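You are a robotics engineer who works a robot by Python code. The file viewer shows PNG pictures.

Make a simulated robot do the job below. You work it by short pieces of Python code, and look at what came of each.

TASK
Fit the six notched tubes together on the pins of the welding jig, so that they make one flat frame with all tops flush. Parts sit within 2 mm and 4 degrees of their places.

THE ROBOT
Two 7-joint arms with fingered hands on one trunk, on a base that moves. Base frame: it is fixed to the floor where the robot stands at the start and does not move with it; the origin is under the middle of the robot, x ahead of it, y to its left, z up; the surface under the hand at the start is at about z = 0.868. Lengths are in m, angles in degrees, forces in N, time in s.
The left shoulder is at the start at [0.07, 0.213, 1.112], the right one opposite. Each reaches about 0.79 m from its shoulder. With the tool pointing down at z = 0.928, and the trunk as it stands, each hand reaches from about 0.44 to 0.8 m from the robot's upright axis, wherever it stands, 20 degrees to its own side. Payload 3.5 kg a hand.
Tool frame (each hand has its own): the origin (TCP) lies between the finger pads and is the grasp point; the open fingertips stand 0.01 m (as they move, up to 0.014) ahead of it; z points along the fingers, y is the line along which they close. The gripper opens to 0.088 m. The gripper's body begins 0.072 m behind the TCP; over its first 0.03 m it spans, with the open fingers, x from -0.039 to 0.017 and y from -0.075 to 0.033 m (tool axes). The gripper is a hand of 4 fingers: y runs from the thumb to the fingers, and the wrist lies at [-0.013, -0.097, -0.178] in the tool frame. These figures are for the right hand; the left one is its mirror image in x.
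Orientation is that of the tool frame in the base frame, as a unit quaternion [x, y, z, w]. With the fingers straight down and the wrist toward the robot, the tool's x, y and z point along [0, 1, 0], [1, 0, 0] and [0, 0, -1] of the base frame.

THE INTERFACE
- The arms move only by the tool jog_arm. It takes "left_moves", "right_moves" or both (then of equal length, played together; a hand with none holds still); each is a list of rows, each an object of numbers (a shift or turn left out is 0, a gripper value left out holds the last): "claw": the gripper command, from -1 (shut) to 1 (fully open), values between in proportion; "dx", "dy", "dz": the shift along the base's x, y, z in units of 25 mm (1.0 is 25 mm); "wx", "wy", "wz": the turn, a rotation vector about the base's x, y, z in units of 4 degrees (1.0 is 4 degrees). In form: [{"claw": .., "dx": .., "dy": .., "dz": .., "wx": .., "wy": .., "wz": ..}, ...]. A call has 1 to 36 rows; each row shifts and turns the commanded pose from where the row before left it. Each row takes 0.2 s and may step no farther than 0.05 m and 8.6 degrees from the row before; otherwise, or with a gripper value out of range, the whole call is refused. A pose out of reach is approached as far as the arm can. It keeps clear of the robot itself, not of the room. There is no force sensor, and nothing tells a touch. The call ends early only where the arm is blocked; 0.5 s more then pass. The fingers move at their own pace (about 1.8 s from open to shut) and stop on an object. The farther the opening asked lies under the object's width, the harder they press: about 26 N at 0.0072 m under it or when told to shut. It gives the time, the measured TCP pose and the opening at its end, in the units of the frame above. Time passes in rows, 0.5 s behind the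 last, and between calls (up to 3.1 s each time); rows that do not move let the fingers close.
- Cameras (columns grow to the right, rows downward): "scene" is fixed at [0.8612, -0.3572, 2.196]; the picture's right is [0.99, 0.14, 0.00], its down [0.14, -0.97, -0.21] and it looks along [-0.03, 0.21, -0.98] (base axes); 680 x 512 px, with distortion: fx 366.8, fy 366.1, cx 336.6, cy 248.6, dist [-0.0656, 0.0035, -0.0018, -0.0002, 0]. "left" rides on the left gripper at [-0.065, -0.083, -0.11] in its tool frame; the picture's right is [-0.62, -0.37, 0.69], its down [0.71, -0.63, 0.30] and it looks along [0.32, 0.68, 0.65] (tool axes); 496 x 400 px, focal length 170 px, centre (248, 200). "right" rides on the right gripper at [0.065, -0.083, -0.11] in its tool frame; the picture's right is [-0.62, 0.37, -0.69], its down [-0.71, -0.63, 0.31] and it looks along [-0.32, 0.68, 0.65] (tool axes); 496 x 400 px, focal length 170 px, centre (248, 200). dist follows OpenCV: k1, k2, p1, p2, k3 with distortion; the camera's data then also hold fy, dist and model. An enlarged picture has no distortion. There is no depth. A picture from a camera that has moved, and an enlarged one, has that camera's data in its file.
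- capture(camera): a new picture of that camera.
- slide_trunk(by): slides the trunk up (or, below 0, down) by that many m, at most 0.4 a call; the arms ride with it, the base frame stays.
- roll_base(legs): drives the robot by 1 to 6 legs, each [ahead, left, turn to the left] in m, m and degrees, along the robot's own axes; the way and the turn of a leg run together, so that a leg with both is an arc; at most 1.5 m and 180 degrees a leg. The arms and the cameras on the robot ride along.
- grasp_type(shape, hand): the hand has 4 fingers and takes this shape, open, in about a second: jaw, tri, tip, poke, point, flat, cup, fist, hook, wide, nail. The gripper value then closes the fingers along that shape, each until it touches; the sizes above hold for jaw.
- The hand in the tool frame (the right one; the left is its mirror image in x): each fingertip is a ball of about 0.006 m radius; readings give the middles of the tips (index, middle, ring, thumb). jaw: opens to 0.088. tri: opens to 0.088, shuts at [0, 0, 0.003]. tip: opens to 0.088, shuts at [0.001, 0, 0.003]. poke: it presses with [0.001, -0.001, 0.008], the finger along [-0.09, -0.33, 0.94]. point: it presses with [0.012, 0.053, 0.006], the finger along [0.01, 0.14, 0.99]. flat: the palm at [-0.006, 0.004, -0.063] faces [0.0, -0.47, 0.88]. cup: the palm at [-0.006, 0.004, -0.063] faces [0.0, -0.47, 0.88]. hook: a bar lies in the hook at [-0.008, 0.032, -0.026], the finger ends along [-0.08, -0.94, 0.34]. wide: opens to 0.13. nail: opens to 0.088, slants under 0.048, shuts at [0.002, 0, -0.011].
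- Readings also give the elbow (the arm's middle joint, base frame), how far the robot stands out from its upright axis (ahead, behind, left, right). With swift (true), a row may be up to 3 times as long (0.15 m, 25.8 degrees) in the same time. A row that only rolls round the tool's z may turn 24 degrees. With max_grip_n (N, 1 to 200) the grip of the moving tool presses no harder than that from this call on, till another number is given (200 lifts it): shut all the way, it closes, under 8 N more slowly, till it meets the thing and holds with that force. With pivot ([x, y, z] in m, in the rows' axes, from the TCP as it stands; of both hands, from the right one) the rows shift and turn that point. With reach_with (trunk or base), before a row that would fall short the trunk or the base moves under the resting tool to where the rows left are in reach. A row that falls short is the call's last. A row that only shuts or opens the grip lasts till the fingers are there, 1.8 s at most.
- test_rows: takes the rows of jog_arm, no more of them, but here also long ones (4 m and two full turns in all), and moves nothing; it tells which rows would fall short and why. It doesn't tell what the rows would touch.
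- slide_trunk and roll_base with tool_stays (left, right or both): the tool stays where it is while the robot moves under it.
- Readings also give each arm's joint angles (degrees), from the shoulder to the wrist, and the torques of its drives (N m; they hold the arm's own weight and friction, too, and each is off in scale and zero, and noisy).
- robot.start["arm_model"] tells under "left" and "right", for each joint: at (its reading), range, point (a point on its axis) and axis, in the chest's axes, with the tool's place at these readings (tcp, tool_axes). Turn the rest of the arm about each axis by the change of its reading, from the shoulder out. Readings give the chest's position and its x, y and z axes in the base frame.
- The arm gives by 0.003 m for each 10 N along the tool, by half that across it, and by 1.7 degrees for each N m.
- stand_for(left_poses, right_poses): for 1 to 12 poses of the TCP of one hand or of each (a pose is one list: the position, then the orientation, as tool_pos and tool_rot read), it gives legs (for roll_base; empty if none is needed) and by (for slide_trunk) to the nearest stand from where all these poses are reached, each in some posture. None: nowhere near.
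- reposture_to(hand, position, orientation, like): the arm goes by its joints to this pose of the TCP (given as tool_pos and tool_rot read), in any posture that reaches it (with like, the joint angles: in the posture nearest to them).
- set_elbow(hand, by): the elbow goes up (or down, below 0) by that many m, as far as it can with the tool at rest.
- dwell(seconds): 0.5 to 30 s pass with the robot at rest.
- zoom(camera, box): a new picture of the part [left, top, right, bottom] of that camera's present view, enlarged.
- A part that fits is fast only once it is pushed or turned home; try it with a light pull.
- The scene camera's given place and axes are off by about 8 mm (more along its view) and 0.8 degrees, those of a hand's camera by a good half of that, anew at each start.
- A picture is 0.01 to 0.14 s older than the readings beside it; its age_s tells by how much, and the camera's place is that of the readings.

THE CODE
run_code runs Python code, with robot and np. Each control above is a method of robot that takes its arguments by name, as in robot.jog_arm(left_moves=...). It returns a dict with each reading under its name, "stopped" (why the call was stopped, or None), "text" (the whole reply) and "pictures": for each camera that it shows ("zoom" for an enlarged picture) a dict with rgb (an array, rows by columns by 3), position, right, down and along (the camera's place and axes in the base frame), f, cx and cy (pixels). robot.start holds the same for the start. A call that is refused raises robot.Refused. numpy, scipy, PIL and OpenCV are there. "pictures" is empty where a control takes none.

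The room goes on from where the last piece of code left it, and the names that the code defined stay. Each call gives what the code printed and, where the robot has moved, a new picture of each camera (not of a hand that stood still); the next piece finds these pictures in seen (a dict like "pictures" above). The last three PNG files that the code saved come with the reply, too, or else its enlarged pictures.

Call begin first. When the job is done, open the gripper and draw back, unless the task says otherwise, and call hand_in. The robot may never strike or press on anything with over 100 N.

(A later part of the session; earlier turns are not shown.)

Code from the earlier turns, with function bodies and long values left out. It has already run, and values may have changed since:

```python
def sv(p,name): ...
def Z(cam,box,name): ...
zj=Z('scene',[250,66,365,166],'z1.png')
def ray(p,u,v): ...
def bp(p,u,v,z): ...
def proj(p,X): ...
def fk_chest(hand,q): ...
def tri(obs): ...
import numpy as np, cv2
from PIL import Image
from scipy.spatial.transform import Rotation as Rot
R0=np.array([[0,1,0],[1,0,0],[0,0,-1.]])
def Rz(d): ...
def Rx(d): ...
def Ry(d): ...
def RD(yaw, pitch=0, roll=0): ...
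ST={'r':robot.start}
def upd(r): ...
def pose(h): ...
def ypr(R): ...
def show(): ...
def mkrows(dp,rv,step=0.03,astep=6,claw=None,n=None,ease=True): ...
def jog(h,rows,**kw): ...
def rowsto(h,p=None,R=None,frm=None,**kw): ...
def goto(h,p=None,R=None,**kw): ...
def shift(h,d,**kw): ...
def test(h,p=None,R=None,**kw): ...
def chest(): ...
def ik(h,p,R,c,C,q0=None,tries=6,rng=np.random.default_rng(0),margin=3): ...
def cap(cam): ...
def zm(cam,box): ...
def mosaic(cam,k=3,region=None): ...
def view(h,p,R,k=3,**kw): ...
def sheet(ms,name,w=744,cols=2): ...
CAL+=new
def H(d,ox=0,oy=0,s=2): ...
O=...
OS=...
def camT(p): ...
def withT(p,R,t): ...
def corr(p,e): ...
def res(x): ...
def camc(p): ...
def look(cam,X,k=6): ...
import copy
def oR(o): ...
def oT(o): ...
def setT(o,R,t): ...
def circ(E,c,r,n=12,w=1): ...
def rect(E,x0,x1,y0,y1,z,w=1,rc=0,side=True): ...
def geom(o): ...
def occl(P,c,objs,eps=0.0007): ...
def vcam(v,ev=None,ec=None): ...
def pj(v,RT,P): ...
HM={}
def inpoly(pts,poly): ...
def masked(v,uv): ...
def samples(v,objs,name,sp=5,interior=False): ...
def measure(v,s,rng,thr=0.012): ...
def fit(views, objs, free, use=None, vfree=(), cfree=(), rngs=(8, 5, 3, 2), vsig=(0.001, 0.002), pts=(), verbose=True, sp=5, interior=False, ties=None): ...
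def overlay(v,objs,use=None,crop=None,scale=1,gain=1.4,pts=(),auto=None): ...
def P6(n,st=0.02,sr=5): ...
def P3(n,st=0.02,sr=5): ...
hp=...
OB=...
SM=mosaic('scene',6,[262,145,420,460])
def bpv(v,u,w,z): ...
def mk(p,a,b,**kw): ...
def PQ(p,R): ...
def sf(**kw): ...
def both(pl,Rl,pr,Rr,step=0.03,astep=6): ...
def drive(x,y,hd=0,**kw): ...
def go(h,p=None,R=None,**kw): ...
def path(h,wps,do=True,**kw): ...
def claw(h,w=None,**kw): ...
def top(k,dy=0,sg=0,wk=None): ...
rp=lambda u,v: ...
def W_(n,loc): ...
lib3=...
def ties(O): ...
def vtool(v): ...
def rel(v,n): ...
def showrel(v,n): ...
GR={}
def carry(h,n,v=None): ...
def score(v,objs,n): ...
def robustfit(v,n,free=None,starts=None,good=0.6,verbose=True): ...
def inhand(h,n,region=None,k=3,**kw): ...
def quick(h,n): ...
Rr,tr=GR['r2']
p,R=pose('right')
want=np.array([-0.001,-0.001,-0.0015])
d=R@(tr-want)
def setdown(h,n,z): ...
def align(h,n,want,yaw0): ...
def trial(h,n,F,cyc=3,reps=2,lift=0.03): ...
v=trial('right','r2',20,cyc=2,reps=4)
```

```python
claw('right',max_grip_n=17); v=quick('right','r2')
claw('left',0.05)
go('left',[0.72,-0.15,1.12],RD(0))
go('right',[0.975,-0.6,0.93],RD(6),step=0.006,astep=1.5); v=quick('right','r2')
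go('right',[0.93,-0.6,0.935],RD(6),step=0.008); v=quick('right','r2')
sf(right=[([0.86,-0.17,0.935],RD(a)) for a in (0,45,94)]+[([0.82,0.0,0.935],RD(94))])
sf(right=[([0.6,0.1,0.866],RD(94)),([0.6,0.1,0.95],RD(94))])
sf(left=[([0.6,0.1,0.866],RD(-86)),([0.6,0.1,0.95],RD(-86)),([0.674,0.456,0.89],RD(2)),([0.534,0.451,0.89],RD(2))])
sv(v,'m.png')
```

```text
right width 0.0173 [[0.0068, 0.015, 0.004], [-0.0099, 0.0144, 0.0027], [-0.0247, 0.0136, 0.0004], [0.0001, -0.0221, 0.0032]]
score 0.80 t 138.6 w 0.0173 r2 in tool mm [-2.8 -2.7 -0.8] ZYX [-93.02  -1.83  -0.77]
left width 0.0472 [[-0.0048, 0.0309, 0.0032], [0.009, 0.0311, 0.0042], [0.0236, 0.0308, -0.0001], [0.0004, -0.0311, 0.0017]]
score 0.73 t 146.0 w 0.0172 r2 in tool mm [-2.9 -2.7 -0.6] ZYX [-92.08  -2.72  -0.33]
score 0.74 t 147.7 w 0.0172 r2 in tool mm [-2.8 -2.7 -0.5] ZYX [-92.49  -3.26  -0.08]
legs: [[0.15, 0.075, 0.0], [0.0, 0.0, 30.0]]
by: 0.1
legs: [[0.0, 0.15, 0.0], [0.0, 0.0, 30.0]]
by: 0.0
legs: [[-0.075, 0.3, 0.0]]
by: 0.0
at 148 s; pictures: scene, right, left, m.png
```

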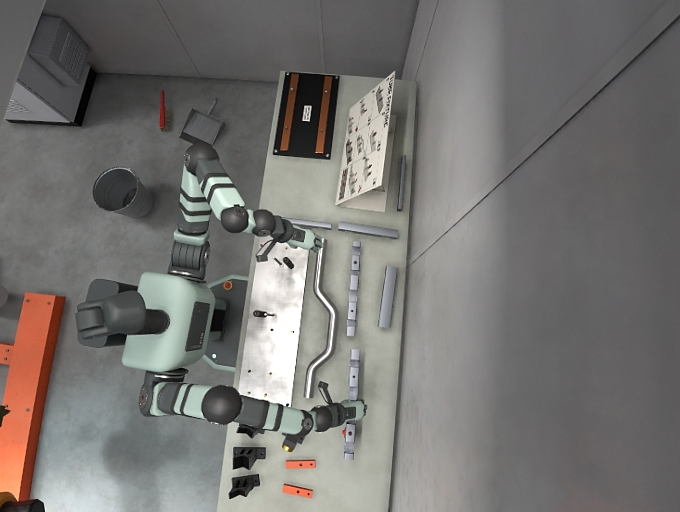

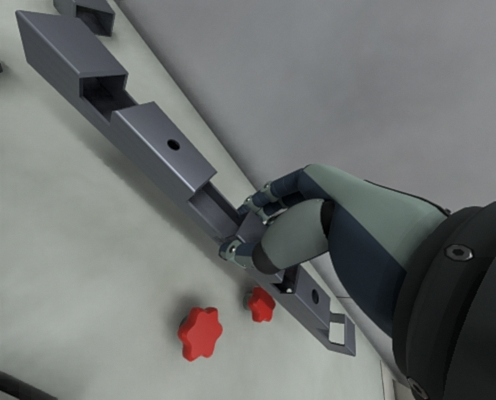

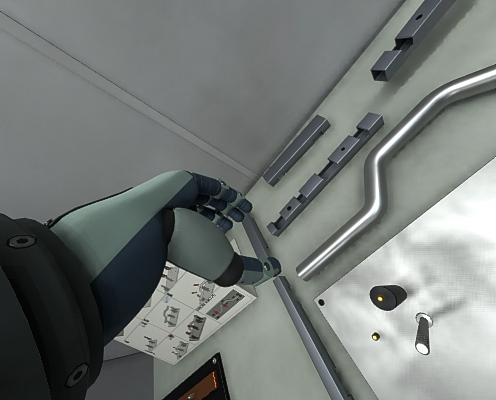

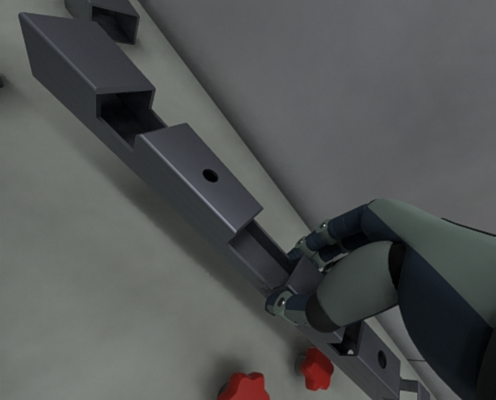

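```python
go('right',[0.83,-0.6,0.97],RD(4),step=0.01); v=quick('right','r2')
drive(0.22,-0.40); v=quick('right','r2'); show()
sv(v,'m.png')
```

```text
score 0.75 t 150.6 w 0.0172 r2 in tool mm [-2.6 -2.6 -0.3] ZYX [-91.69  -2.69  -0.07]
base [0.2198, -0.402, -0.4] None
score 0.30 t 152.2 w 0.017 r2 in tool mm [-2.7 -3.4  3.8] ZYX [-91.13  -3.48   1.77]
left [ 0.6439 -0.1249  1.1189] ypr [-0.16 -0.   -0.49] w 0.0475 q [170.  56.  50. 122.  75. -17. -30.] elb [0.35 0.04 1.29]
right [ 0.7543 -0.5727  0.9712] ypr [3.97 0.   0.  ] w 0.017 q [153. -11.  -6. 114. -13.  -1.   4.] elb [ 0.45 -0.56  1.36]
base [0.2198, -0.402, -0.4] chest [0.225, -0.3999, 1.111] trunk [-0.675, 0.165] t 152.2 stopped None
at 152 s; pictures: scene, right, left, m.png
```

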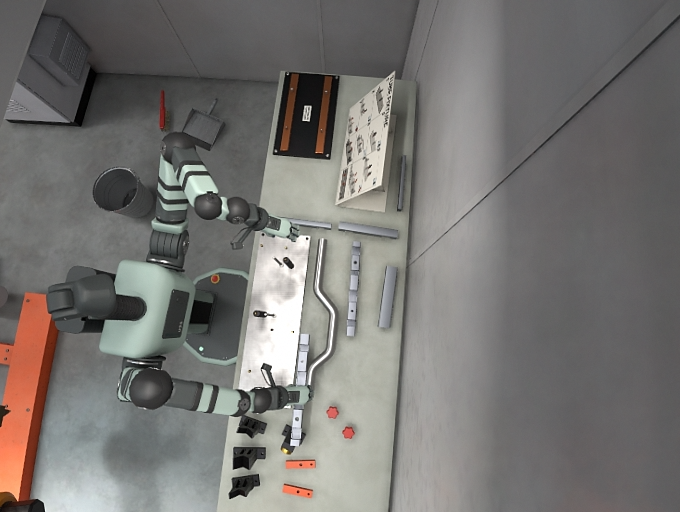

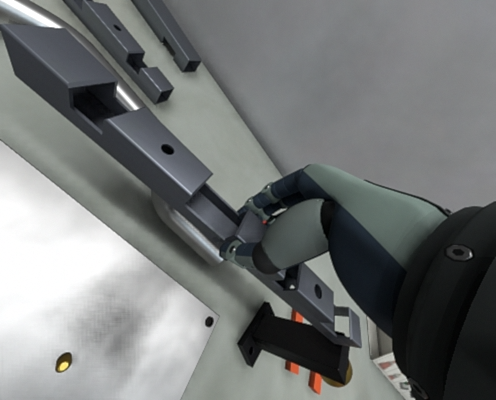

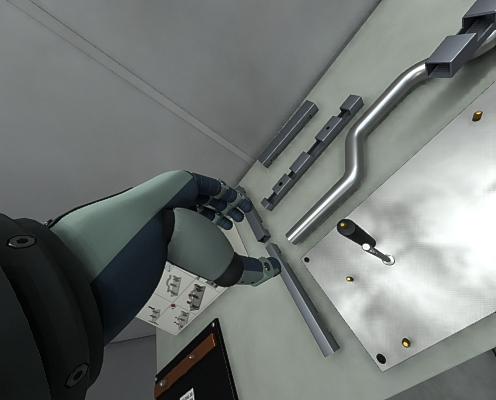

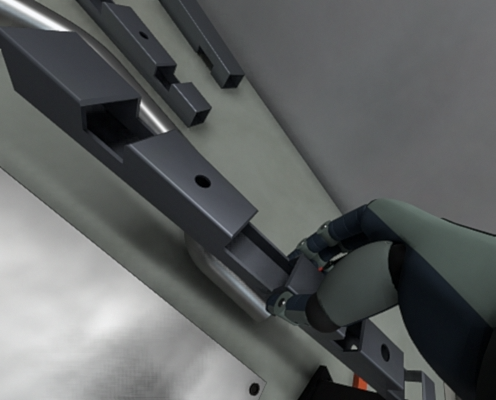

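```python
b1=zm('scene',[255,405,335,465]); b1['cam']='scene'
v=mosaic('right',3); 
best=None
G0=(Rot.from_euler('ZYX',[-91.7,-2.7,0],degrees=True).as_matrix(),np.array([-0.0026,-0.0026,-0.0003]))
for pit in (-5,-7,-9):
    GR['r2']=(R0@Rot.from_euler('ZYX',[-91.7,pit,0],degrees=True).as_matrix(),G0[1]); carry('right','r2',v); sc=robustfit(v,'r2',starts=[(0,0,0)])
    if best is None or sc>best[0]: best=(sc,copy.deepcopy(OB['r2']))
OB['r2']=best[1]; GR['r2']=showrel(v,'r2'); print('ends',W_('r2',[.17,0,-.015]),W_('r2',[-.17,0,-.015]))
# old view warped to the same camera
M_=np.array([[b1['f']/SM['f'],0,b1['cx']-SM['cx']*b1['f']/SM['f']],[0,b1['f']/SM['f'],b1['cy']-SM['cy']*b1['f']/SM['f']]])
oldv=cv2.warpAffine(SM['rgb'],M_,b1['rgb'].shape[1::-1])
sheet([oldv,b1],'z1.png',w=680)
Image.fromarray(overlay(v,OB,use=['r2'],crop=[0,0,1200,1200])).save('m.png')
```

```text
r2 score 0.29 pos [ 751.7 -577.7  970.8] ypr [-87.01  -5.59  -1.7 ]
r2 score 0.78 pos [ 752.4 -577.6  970.9] ypr [-85.82  -5.55  -1.2 ]
r2 score 0.27 pos [ 752.3 -578.3  971.3] ypr [-87.29  -8.43  -1.38]
r2 in tool mm [-2.8 -2.6  0. ] ZYX [-89.91  -5.45  -1.16]
ends [ 0.7645 -0.7478  0.9724] [ 0.7398 -0.4103  0.9395]
at 152 s; pictures: z1.png, m.png
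```

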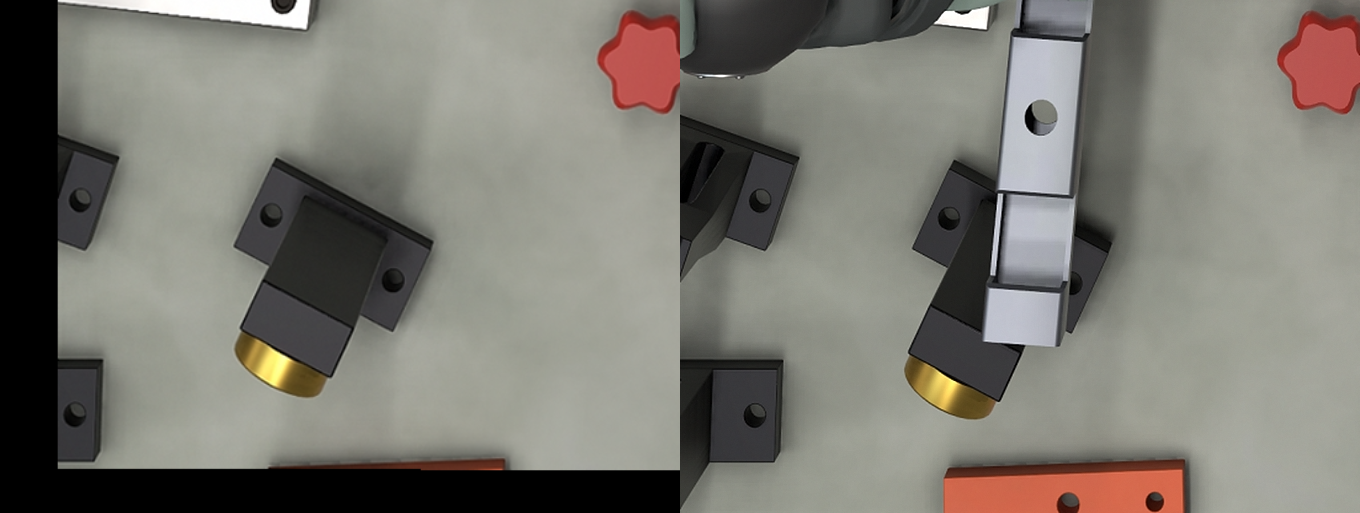

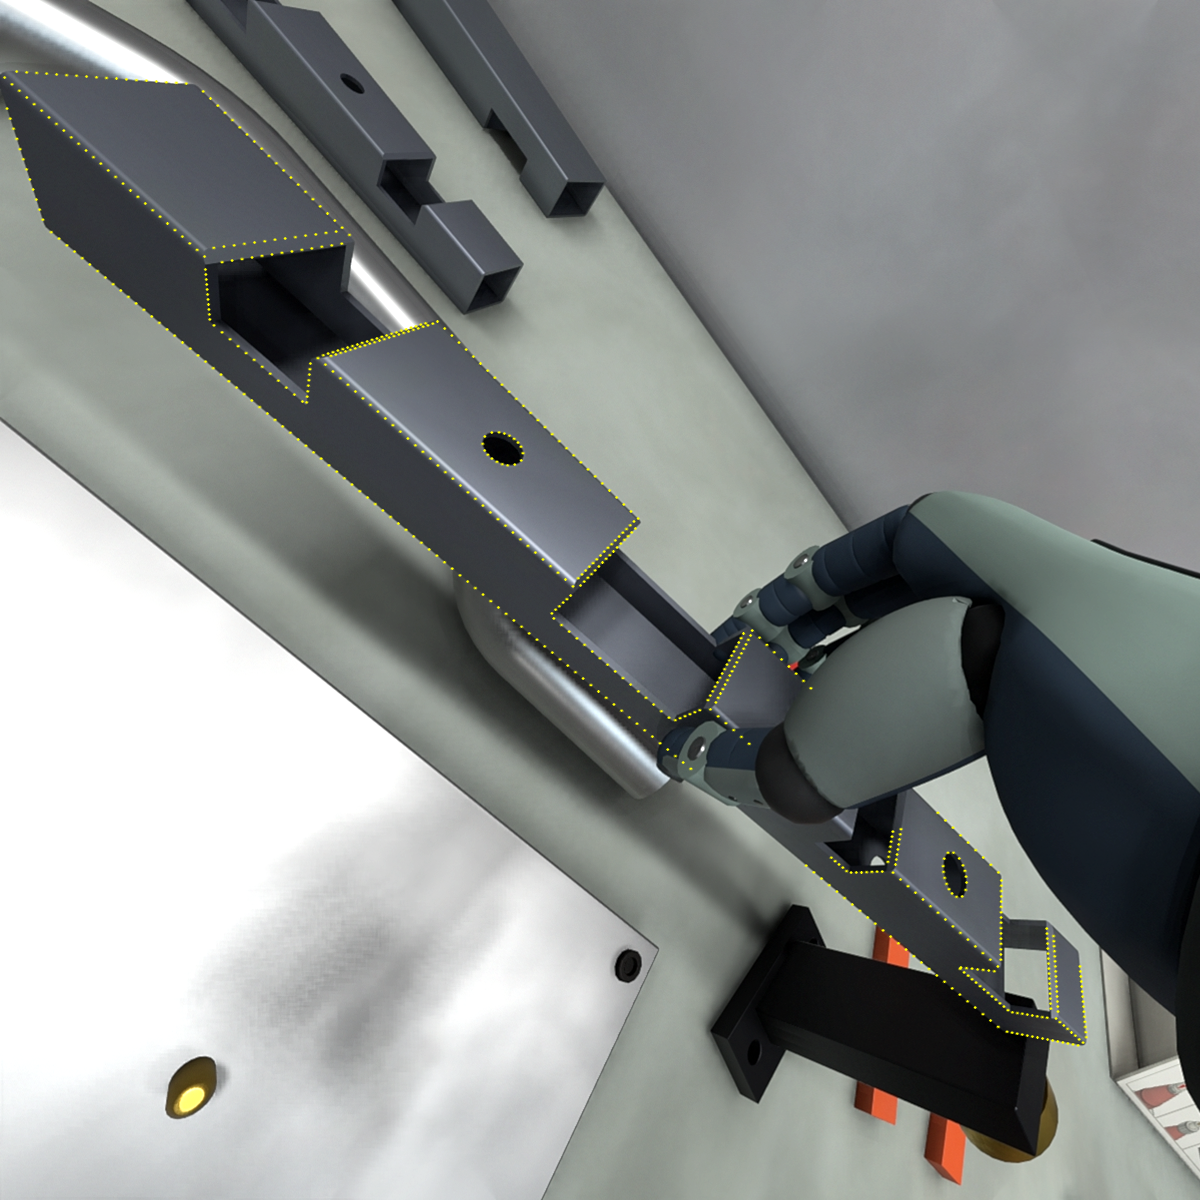

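```python
shift('right',[0.004,0.014,0.0],step=0.001)
b2=zm('scene',[255,405,335,465])
shift('right',[0.002,0.02,0.004],step=0.003)
b3=zm('scene',[255,405,335,465])
sheet([oldv,b1,b2,b3],'z1.png',w=680)
v=quick('right','r2')
```

```text
score 0.76 t 158.4 w 0.0181 r2 in tool mm [-3.5 -2.7  0.1] ZYX [-90.68  -6.27  -0.39]
at 158 s; pictures: scene, right, z1.png
```

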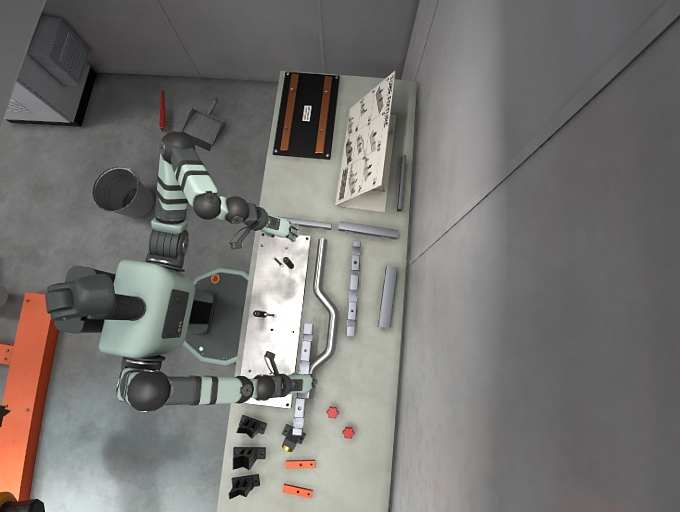

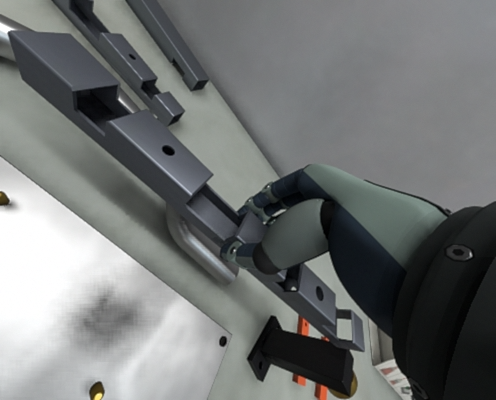

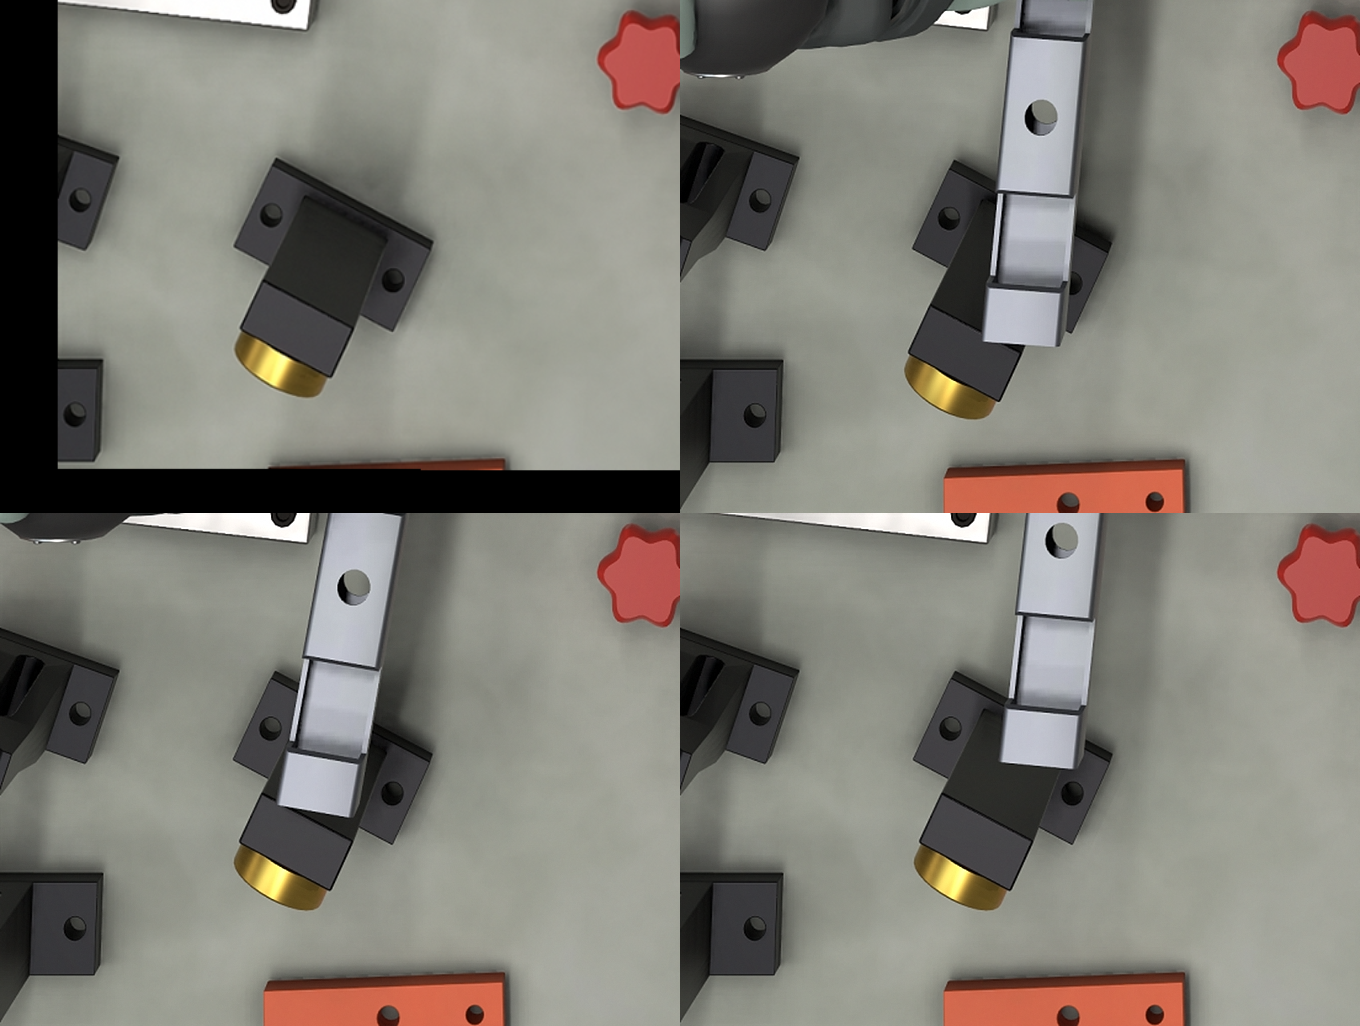

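```python
p,R=pose('right')
go('right',[0.76,p[1]+0.01,0.975],RD(2,0,5),step=0.005,astep=1.2); v=quick('right','r2')
drive(0.22,-0.05); v=quick('right','r2'); show()
print('ends',W_('r2',[.17,0,-.015]),W_('r2',[-.17,0,-.015]))
sv(v,'m.png')
```

```text
score 0.78 t 159.9 w 0.0176 r2 in tool mm [-2.9 -2.6  0.1] ZYX [-91.92  -5.58  -0.52]
base [0.221, -0.0466, -0.3] None
score 0.72 t 162.8 w 0.0175 r2 in tool mm [-3.  -2.4  0.2] ZYX [-92.12  -6.01  -0.72]
left [0.6423 0.2318 1.1196] ypr [-0.16 -0.   -0.49] w 0.0475 q [170.  56.  50. 122.  75. -17. -30.] elb [0.34 0.4  1.29]
right [ 0.7577 -0.1737  0.9773] ypr [ 2.35 -0.1   5.02] w 0.0175 q [153.  -7.   5. 113.  -4.  -2.   9.] elb [ 0.45 -0.22  1.36]
base [0.221, -0.0466, -0.3] chest [0.2245, -0.0432, 1.1126] trunk [-0.676, 0.164] t 162.8 stopped None
ends [ 0.7555 -0.3463  0.9654] [ 0.7549 -0.0063  0.9584]
at 163 s; pictures: scene, right, left, m.png
```

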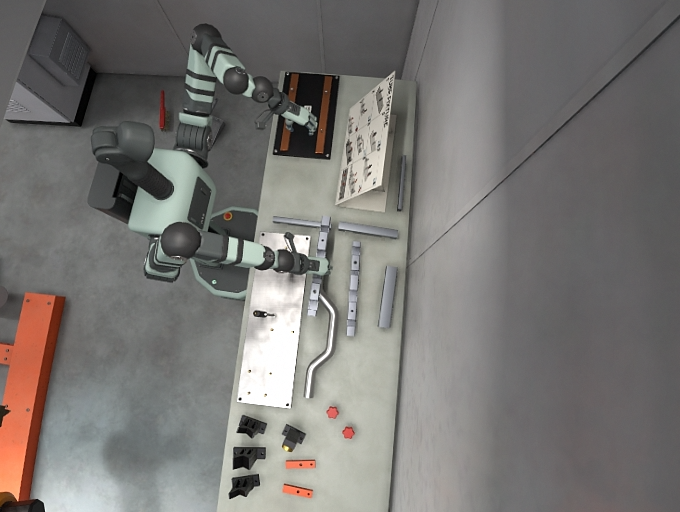

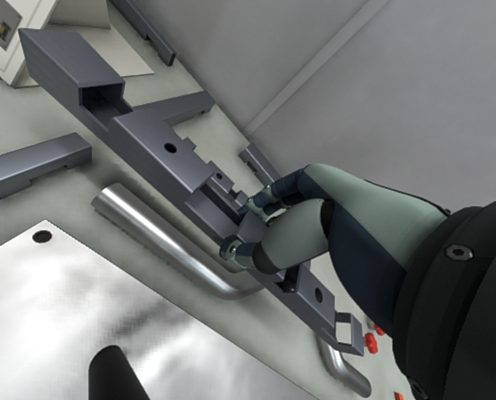

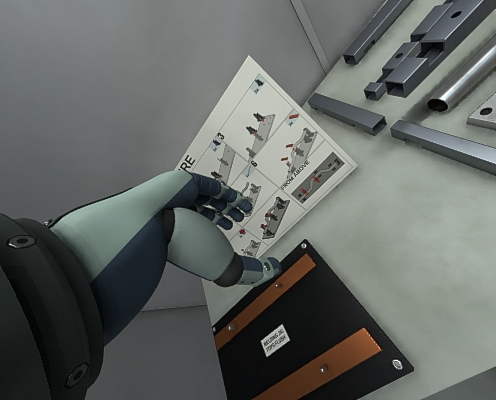

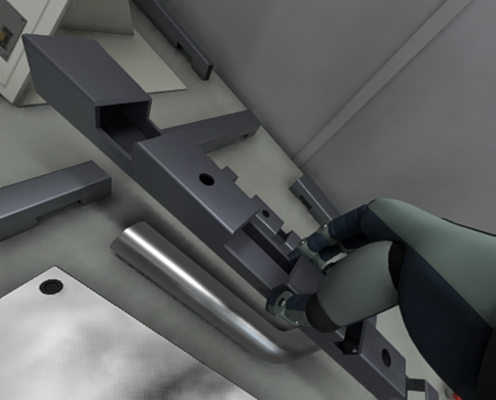

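```python
drive(0.21,0.21); v=quick('right','r2')
drive(0.07,0.28); v=quick('right','r2'); show()
print('ends',W_('r2',[.17,0,-.015]),W_('r2',[-.17,0,-.015]))
path('right',[([0.59,0.15,0.93],RD(2,0,6)),([0.585,0.13,0.93],RD(50,0,6)),([0.58,0.13,0.93],RD(95,0,6)),([0.58,0.13,0.865],RD(95,0,0))],do=False)
sv(v,'m.png')
```

```text
base [0.2086, 0.2125, 0.1] None
score 0.77 t 165.2 w 0.0175 r2 in tool mm [-2.9 -2.4  0.1] ZYX [-92.04  -6.2   -0.61]
base [0.0722, 0.276, -0.1] None
score 0.79 t 166.5 w 0.0175 r2 in tool mm [-3.  -2.5  0.1] ZYX [-91.97  -6.    -0.89]
left [0.485  0.5603 1.1224] ypr [ 0.16 -0.4  -0.41] w 0.0475 q [169.  55.  50. 122.  75. -17. -29.] elb [0.19 0.72 1.29]
right [0.6014 0.1564 0.9777] ypr [ 2.58 -0.44  5.02] w 0.0175 q [153.  -6.   4. 112.  -4.  -2.   9.] elb [0.3  0.1  1.36]
base [0.0722, 0.276, -0.1] chest [0.0659, 0.2821, 1.1115] trunk [-0.676, 0.164] t 166.5 stopped None
ends [ 0.601  -0.0166  0.9653] [0.597  0.3234 0.9589]
24 every row is in reach
right fingertips at the last pose, as now bent (base frame): [[0.58, 0.143, 0.859], [0.593, 0.143, 0.859], [0.608, 0.145, 0.862], [0.587, 0.107, 0.86]]
at 166 s; pictures: scene, right, left, m.png
```

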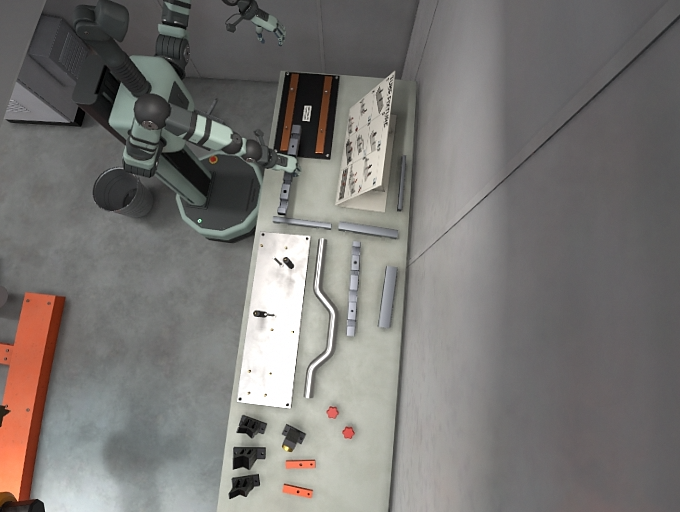

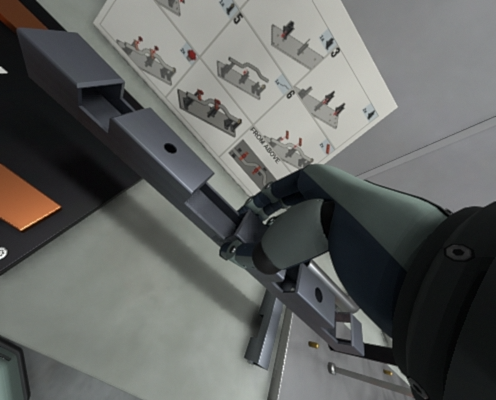

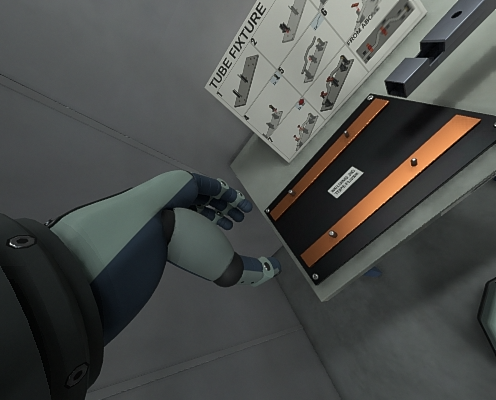

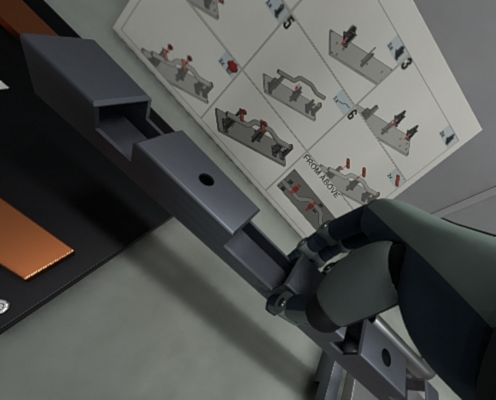

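```python
go('right',[0.585,0.15,0.935],RD(2,0,6),step=0.008); 
go('right',[0.58,0.14,0.93],RD(50,0,6),astep=3); v=quick('right','r2'); show()
go('right',[0.575,0.14,0.92],RD(98,0,6),astep=3); v=quick('right','r2'); show()
def armpts(h):
    c,C=chest(); return fk_chest(h,ST['r'][h+'_joint angles'])[2]@C.T+c
print(armpts('right')); print('ends',W_('r2',[.17,0,-.015]),W_('r2',[-.17,0,-.015]))
sv(v,'m.png')
```

```text
score 0.79 t 172.5 w 0.0182 r2 in tool mm [-2.8 -2.2  0.4] ZYX [-93.16  -6.78  -0.61]
left [0.4886 0.5581 1.1209] ypr [ 0.   -0.08 -0.24] w 0.0475 q [170.  56.  50. 122.  75. -18. -30.] elb [0.19 0.72 1.29]
right [0.579  0.1404 0.9313] ypr [50.3  -0.06  6.24] w 0.0182 q [141.   8.  -4. 105. -32. -16. -43.] elb [0.34 0.02 1.32]
base [0.0722, 0.276, -0.1] chest [0.0726, 0.2787, 1.1128] trunk [-0.676, 0.164] t 172.5 stopped None
score 0.74 t 176.1 w 0.0182 r2 in tool mm [-2.9 -2.2  0.4] ZYX [-93.05  -6.89  -1.1 ]
left [0.4888 0.558  1.1209] ypr [ 0.   -0.08 -0.24] w 0.0475 q [170.  56.  50. 122.  75. -18. -30.] elb [0.19 0.72 1.29]
right [0.5762 0.1398 0.9193] ypr [97.81 -0.06  5.97] w 0.0182 q [125.  11.  -1.  78. -50. -52. -65.] elb [0.39 0.01 1.26]
base [0.0722, 0.276, -0.1] chest [0.0729, 0.2803, 1.1124] trunk [-0.676, 0.164] t 176.1 stopped None
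[[ 0.1405  0.1355  1.1126]
 [ 0.1406  0.068   1.1126]
 [ 0.212   0.052   1.1625]
 [ 0.395   0.014   1.255 ]
 [ 0.5751 -0.003   1.1237]
 [ 0.6174  0.0492  1.0971]
 [ 0.6084  0.0813  1.0534]]
ends [0.7496 0.1499 0.9071] [0.4108 0.1219 0.9019]
at 176 s; pictures: scene, right, left, m.png
```

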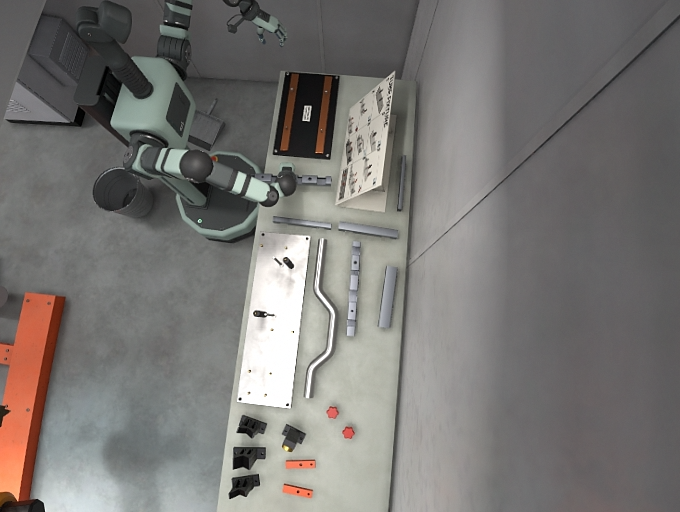

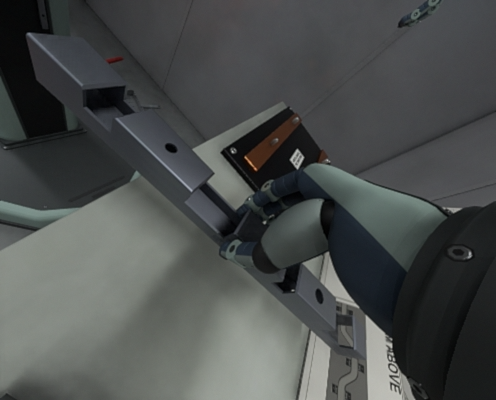

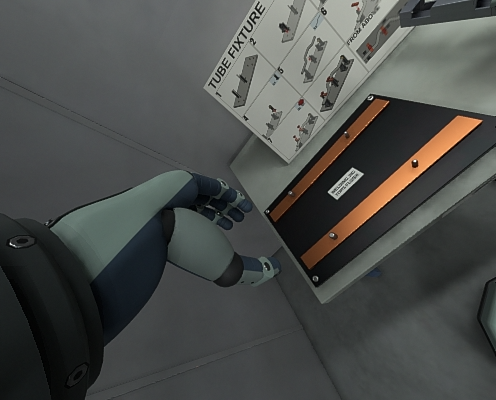

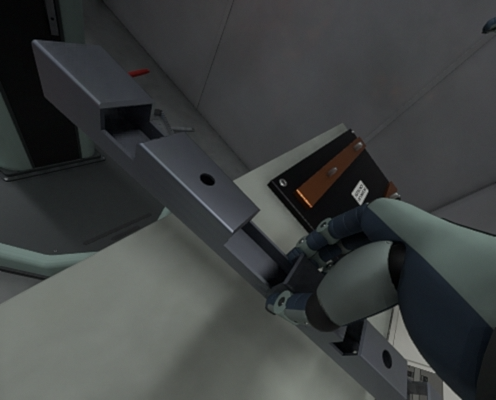

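```python
go('right',[0.575,0.14,0.878],RD(98,0,6.5),step=0.008)
go('right',[0.575,0.14,0.8655],None,step=0.003); v=quick('right','r2')
claw('right',0.056); v=quick('right','r2'); print(OB['r2'])
shift('right',[0,0,0.07],step=0.015)
go('right',[0.55,0.06,1.0],RD(60))
go('right',[0.50,-0.02,1.1],RD(30)); show()
path('left',[([0.56,0.36,1.05],RD(-40)),([0.578,0.14,0.95],RD(-85)),([0.578,0.14,0.864],RD(-85))],do=False)
```

```text
score 0.76 t 179.2 w 0.0183 r2 in tool mm [-2.8 -2.3  0.1] ZYX [-93.14  -6.04  -0.16]
right width 0.0549 [[0.0064, 0.0344, 0.0035], [-0.0095, 0.0338, 0.0028], [-0.023, 0.0338, -0.0006], [0.0001, -0.0343, 0.0019]]
score 0.75 t 180.8 w 0.0549 r2 in tool mm [-3.  -2.2 -1.5] ZYX [-93.11  -6.1    0.04]
{'kind': 'tube', 'x': 0.580100991825789, 'y': 0.1383004367179286, 'z': 0.8661548586766502, 'yaw': 5.224974327595156, 'pit': 0.060008191189955366, 'rol': -0.17747335375612186, 'H': 0.03, 'D': 0.0151, 'L': 0.34, 'W': 0.03, 's': 1, 'nn': 4, 'nh': 2, 'h0': -0.083, 'h1': 0.092, 'r0': 0.0043, 'r1': 0.0063, 'n0': -0.125, 'w0': 0.0208, 'n1': -0.03, 'w1': 0.0408, 'n2': 0.055, 'w2': 0.0158, 'n3': 0.135, 'w3': 0.0308, 'ch': 0.0015, 'rc': 0.002}
left [0.4883 0.5579 1.1203] ypr [ 0.   -0.08 -0.24] w 0.0475 q [170.  56.  50. 122.  75. -17. -30.] elb [0.19 0.72 1.29]
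right [ 0.4989 -0.0231  1.0989] ypr [29.59 -0.12 -0.2 ] w 0.0551 q [170.  -1. -43. 115. -51. -31. -33.] elb [0.21 0.05 1.4 ]
base [0.0722, 0.276, -0.1] chest [0.0697, 0.2789, 1.1131] trunk [-0.676, 0.164] t 187.2 stopped None
23 every row is in reach
left fingertips at the last pose, as now bent (base frame): [[0.576, 0.11, 0.86], [0.59, 0.111, 0.859], [0.604, 0.112, 0.863], [0.576, 0.172, 0.861]]
at 187 s; pictures: scene, right, 583_zoom.png, 585_zoom.png
```

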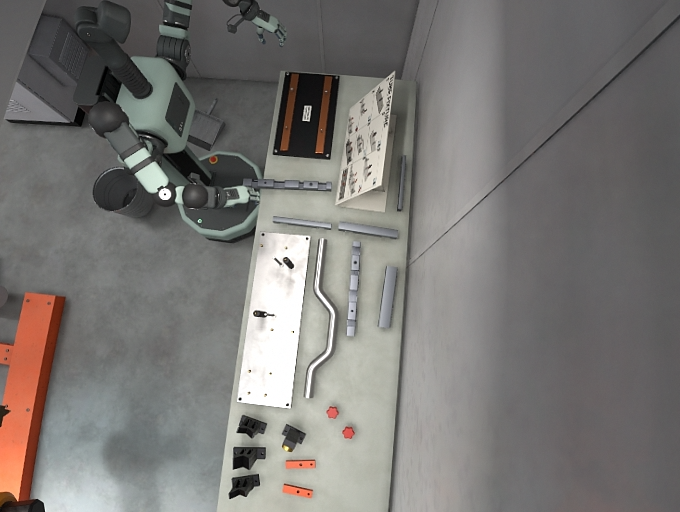

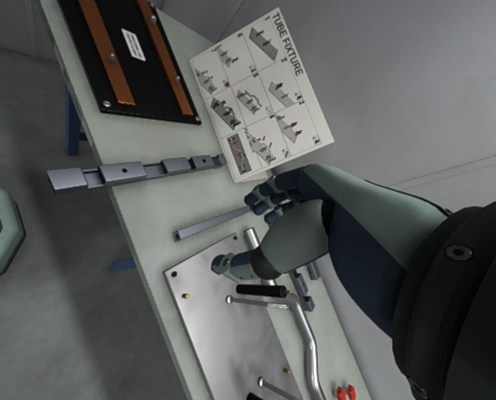

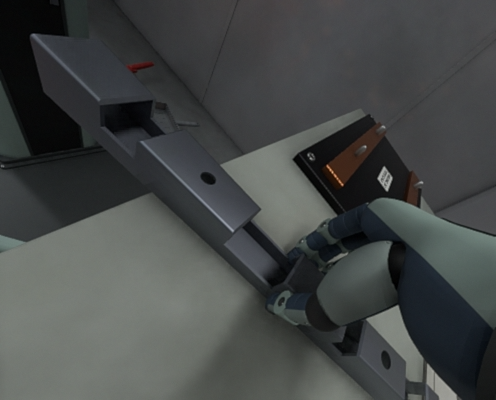

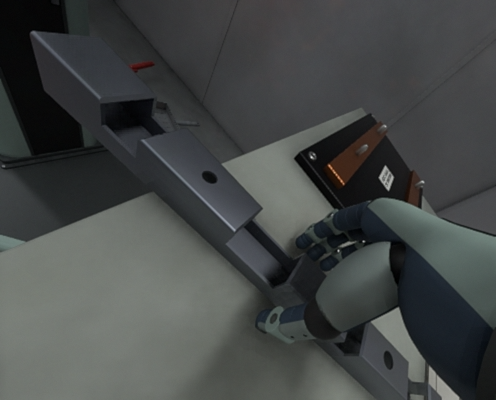

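```python
JV=CAL[:7]+[zj]
for w in JV: w['use']=['jig']
fit(JV,OB,{('jig',k):0.003 for k in ('bw','bl','bh','lh','lw','ll','pw','pl')},vfree=range(8),rngs=(3,2),sp=8,vsig=(0.002,0.004))
def vray(v,u,w):
    R,t=vcam(v); d=R@np.array([(u-v['cx'])/v['f'],(w-v['cy'])/v['f'],1]); return t,d/np.linalg.norm(d)
def vtri(obs):
    A=np.zeros((3,3));b=np.zeros(3)
    for v,u,w in obs:
        o,d=vray(v,u,w); M=np.eye(3)-np.outer(d,d); A+=M;b+=M@o
    return np.linalg.solve(A,b)
Rj,tj=oT(OB['jig'])
for n in ('p_fb','p_fs','p_nb','p_ns'): print(n,(Rj.T@(vtri([(p,*d[n]) for p,d in O+OS if n in d])-tj))*1e3)
r=upd(robot.reposture_to(hand='left',position=[0.55,0.46,1.1],orientation=[float(a) for a in Rot.from_matrix(RD(-25)).as_quat()],like=[145,0,-35,90,-50,-20,-10])); show()
path('left',[([0.58,0.30,1.02],RD(-60)),([0.578,0.14,0.95],RD(-85)),([0.578,0.14,0.864],RD(-85))],do=False)
```

```text
v0:jig n315 0.08 v1:jig n169 0.17 v2:jig n137 0.10 v3:jig n84 0.18 v4:jig n253 0.06 v5:jig n202 0.13 v6:jig n209 0.07 v7:jig n125 0.22
jig.bw=28.2+-0.1; jig.bl=348.3+-0.2; jig.bh=11.5+-0.1; jig.lh=10.9+-0.1; jig.lw=28.3+-0.1; jig.ll=70.3+-0.1; jig.pw=229.9+-0.1; jig.pl=380.0+-0.2
p_fb [69.9791 92.2161 13.9682]
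p_fs [ 70.4709 -83.0391  14.4891]
p_nb [-70.5287  91.5932  15.6096]
p_ns [-70.0478 -83.1867  14.417 ]
left [0.5509 0.4606 1.1008] ypr [-24.75   0.22  -0.13] w 0.0475 q [168. -15. -26. 112. -47. -21. -10.] elb [0.22 0.43 1.39]
right [ 0.4994 -0.0234  1.0988] ypr [29.74 -0.02 -0.26] w 0.0551 q [170.  -1. -43. 115. -51. -31. -33.] elb [0.21 0.05 1.4 ]
base [0.0722, 0.276, -0.1] chest [0.0714, 0.2785, 1.1135] trunk [-0.676, 0.164] t 190.9 stopped None
19 every row is in reach
left fingertips at the last pose, as now bent (base frame): [[0.575, 0.108, 0.86], [0.589, 0.109, 0.859], [0.603, 0.11, 0.863], [0.575, 0.17, 0.861]]
at 191 s; pictures: scene, left
```

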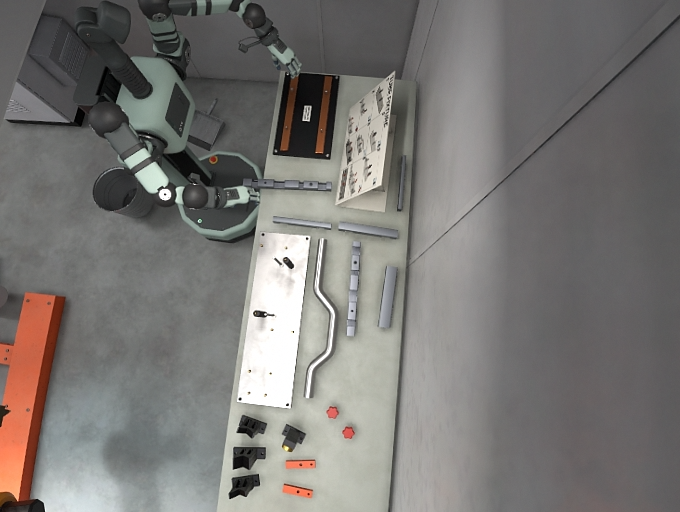

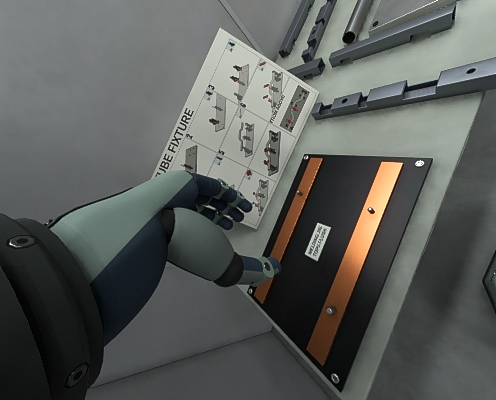

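```python
lib3=lib3.replace("-o['bl']/2,o['bl']/2,0,rc=0.001)","-o['bl']/2,o['bl']/2,0,rc=o.get('brc',0.001))\n            if 'pz' in o: circ(E,(sx*0.07,o['py1'],o['pz']),o['pr1'],8,1); circ(E,(sx*0.07,o['py0'],o['pz']),o['pr0'],8,1)")
lib3=lib3.replace("-o['pl']/2,o['pl']/2,-o['bh'],rc=0.001)","-o['pl']/2,o['pl']/2,-o['bh'],rc=o.get('prc',0.001))")
open('lib3.py','w').write(lib3); _hm=HM; exec(lib3); HM.update(_hm)
# hand masks: add the closed-finger zone
hp2=np.array([(560,500),(700,530),(775,600),(790,680),(700,720),(850,700),(850,800),(720,850),(560,700)],float)
HM['left']=[(hp-[744.2,600.15])/510.4,(hp2-[744.2,600.15])/510.4]; HM['right']=[p_*[-1,1] for p_ in HM['left']]
vj=mosaic('left',4,[230,140,450,400]); vj['use']=['jig']
fit([vj],OB,{},vfree=[0],rngs=(14,8,4,2),vsig=(0.004,0.008)); print(vj['ev'])
JV=CAL[:7]+[zj,vj]
J0=copy.deepcopy(OB['jig'])
for brc in (0.0,0.001,0.002):
    OB['jig']=copy.deepcopy(J0); OB['jig']['brc']=brc; OB['jig']['prc']=brc
    fit(JV,OB,{('jig',k):0.003 for k in ('bw','bl','bh','lh','lw','ll','pw','pl')},vfree=range(9),rngs=(3,2),sp=8,vsig=(0.002,0.004))
OB['jig']=copy.deepcopy(J0)
Rj,tj=oT(OB['jig'])
a=[look('left',W_('jig',q),6) for q in [(-0.07,0.092,0.005),(-0.07,-0.083,0.005),(-0.07,-0.17,0),(-0.07,0.17,0)]]
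for w in a: w['ev']=vj['ev']
sheet([overlay(w,OB,use=['jig'],scale=1.5,gain=1.6,pts=[W_('jig',(-0.07,y,z)) for y in (0.092,-0.083) for z in (0,0.0145)]) for w in a],'z1.png',w=744)
```

```text
v0:jig n342 0.11

[-0.0002 -0.0008  0.0009 -0.0016 -0.0001  0.0003]
v0:jig n346 0.08 v1:jig n260 0.16 v2:jig n234 0.29 v3:jig n154 0.14 v4:jig n312 0.11 v5:jig n272 0.12 v6:jig n242 0.11 v7:jig n225 0.33 v8:jig n366 0.15
jig.bw=28.5+-0.0; jig.bl=347.8+-0.1; jig.bh=11.2+-0.1; jig.lh=10.0+-0.1; jig.lw=28.2+-0.1; jig.ll=70.1+-0.1; jig.pw=229.4+-0.1; jig.pl=379.0+-0.2
v0:jig n304 0.07 v1:jig n155 0.15 v2:jig n131 0.10 v3:jig n56 0.16 v4:jig n243 0.06 v5:jig n195 0.14 v6:jig n200 0.08 v7:jig n125 0.23 v8:jig n230 0.10
jig.bw=28.2+-0.1; jig.bl=348.3+-0.2; jig.bh=11.5+-0.1; jig.lh=10.9+-0.1; jig.lw=28.3+-0.1; jig.ll=70.3+-0.1; jig.pw=229.9+-0.1; jig.pl=379.9+-0.2
v0:jig n305 0.07 v1:jig n155 0.17 v2:jig n131 0.10 v3:jig n56 0.15 v4:jig n243 0.07 v5:jig n195 0.12 v6:jig n199 0.09 v7:jig n125 0.22 v8:jig n230 0.10
jig.bw=28.3+-0.1; jig.bl=348.5+-0.2; jig.bh=11.6+-0.1; jig.lh=11.6+-0.1; jig.lw=28.3+-0.1; jig.ll=70.3+-0.1; jig.pw=230.0+-0.1; jig.pl=380.2+-0.2
at 191 s; pictures: z1.png
```

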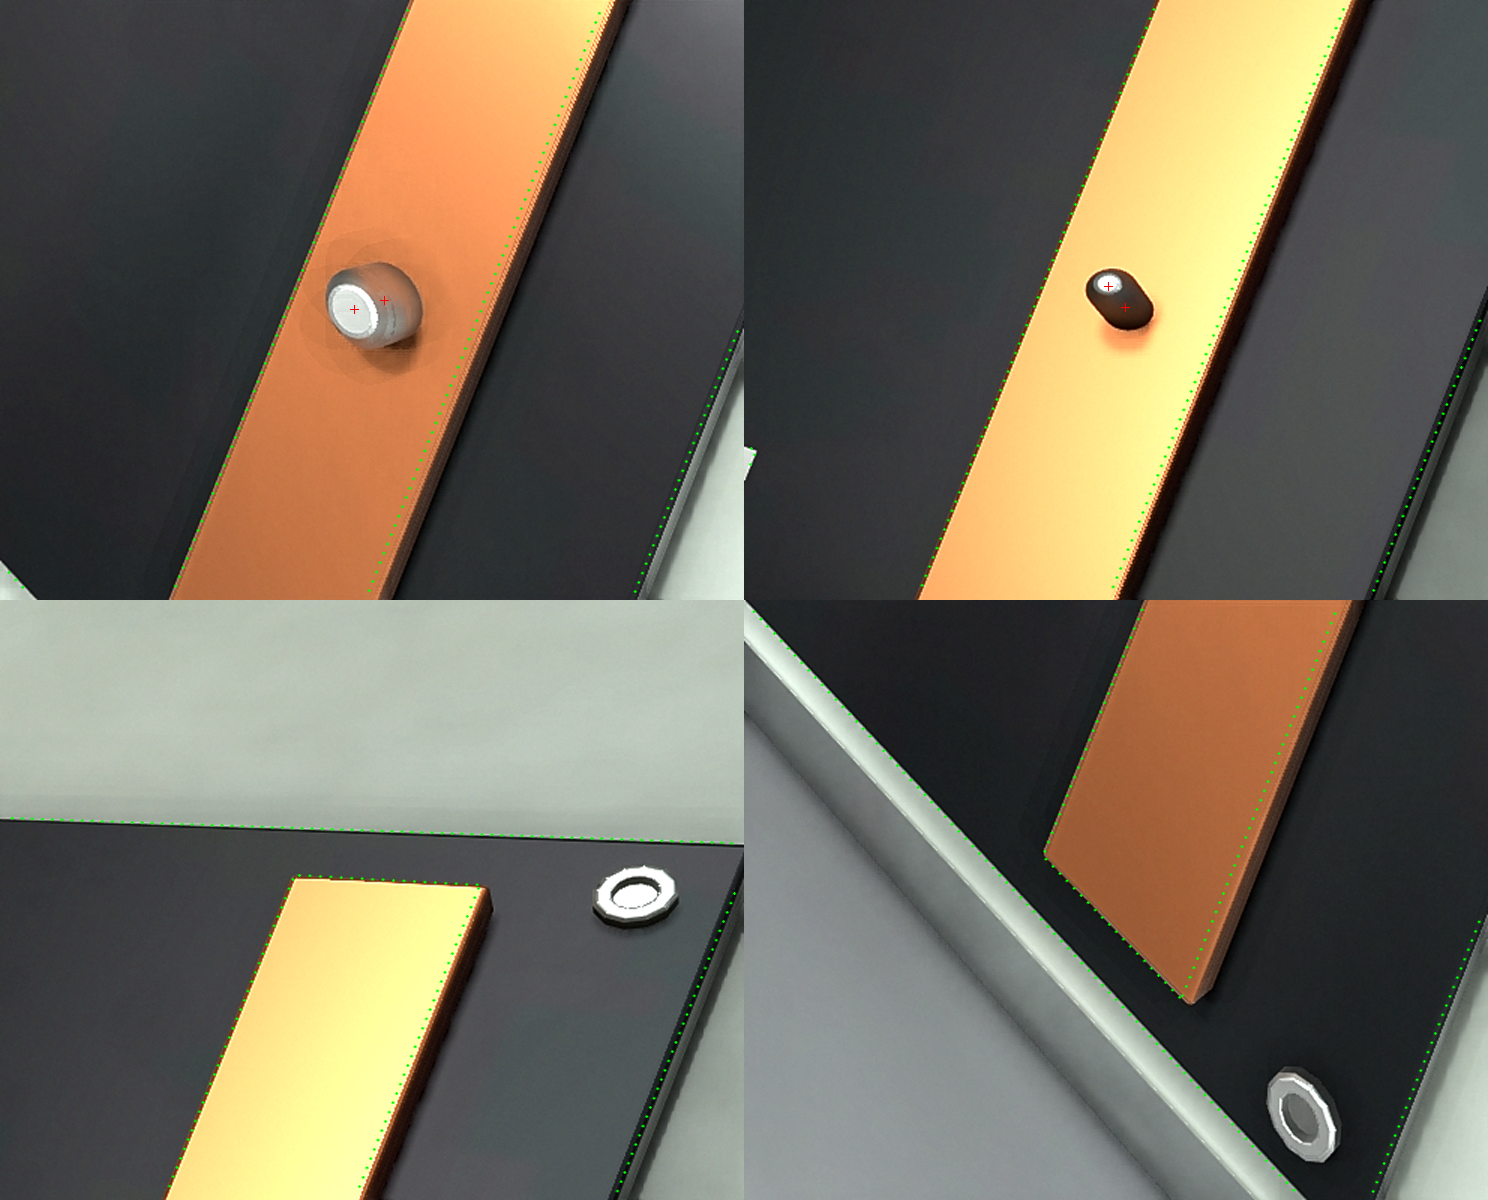

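```python
for w in a: w['use']=['jig']
JV=CAL[:7]+[zj,vj]+a
EV0=[w['ev'].copy() for w in JV]
res_=[]
for brc,bh in ((0.001,0.008),(0.0015,0.010)):
    OB['jig']=copy.deepcopy(J0); J=OB['jig']; J.update(brc=brc,prc=0.001,bw=0.03,bl=0.35,z=J0['z']-(J0['bh']-bh),bh=bh,lh=bh-0.0005)
    J.update(pz=0.0145+J0['bh']-bh,py1=0.092,py0=-0.083,pr1=0.004,pr0=0.002)
    for w,e in zip(JV,EV0): w['ev']=e.copy()
    fit(JV,OB,{('jig',k):0.003 for k in ('bw','bl','bh','lh','lw','ll','pw','pl','pz','pr0','pr1','py0','py1','z')},vfree=list(range(8))+[[8,9,10,11,12]],rngs=(3,2,1.5),sp=8,vsig=(0.002,0.004))
    res_.append((copy.deepcopy(J),[w['ev'].copy() for w in JV]))
OB['jig']=res_[0][0]
for w,e in zip(JV,res_[0][1]): w['ev']=e
sheet([overlay(w,OB,use=['jig'],scale=1.5,gain=1.6) for w in a],'z1.png',w=744)
```

```text
v0:jig n326 0.10 v1:jig n172 0.17 v2:jig n152 0.12 v3:jig n62 0.13 v4:jig n268 0.12 v5:jig n211 0.11 v6:jig n217 0.12 v7:jig n156 0.10 v8:jig n255 0.24 v9:jig n37 0.29 v10:jig n36 0.59 v11:jig n60 0.38 v12:jig n61 0.28
jig.bw=29.6+-0.1; jig.bl=349.4+-0.2; jig.bh=10.8+-0.1; jig.lh=9.9+-0.1; jig.lw=28.2+-0.1; jig.ll=70.3+-0.1; jig.pw=230.0+-0.1; jig.pl=380.1+-0.2; jig.pz=17.0+-0.2; jig.pr0=1.6+-0.1; jig.pr1=4.2+-0.1; jig.py0=-83.3+-0.1; jig.py1=92.0+-0.1; jig.z=873.2+-0.4
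v0:jig n326 0.09 v1:jig n173 0.16 v2:jig n152 0.10 v3:jig n62 0.12 v4:jig n268 0.11 v5:jig n211 0.11 v6:jig n217 0.12 v7:jig n156 0.10 v8:jig n256 0.25 v9:jig n37 0.26 v10:jig n36 0.58 v11:jig n60 0.38 v12:jig n61 0.31
jig.bw=29.6+-0.1; jig.bl=349.3+-0.2; jig.bh=11.1+-0.1; jig.lh=10.3+-0.1; jig.lw=28.2+-0.1; jig.ll=70.3+-0.1; jig.pw=230.0+-0.1; jig.pl=380.1+-0.2; jig.pz=16.7+-0.2; jig.pr0=1.6+-0.1; jig.pr1=4.2+-0.1; jig.py0=-83.3+-0.1; jig.py1=92.0+-0.1; jig.z=873.5+-0.4
at 191 s; pictures: z1.png
```

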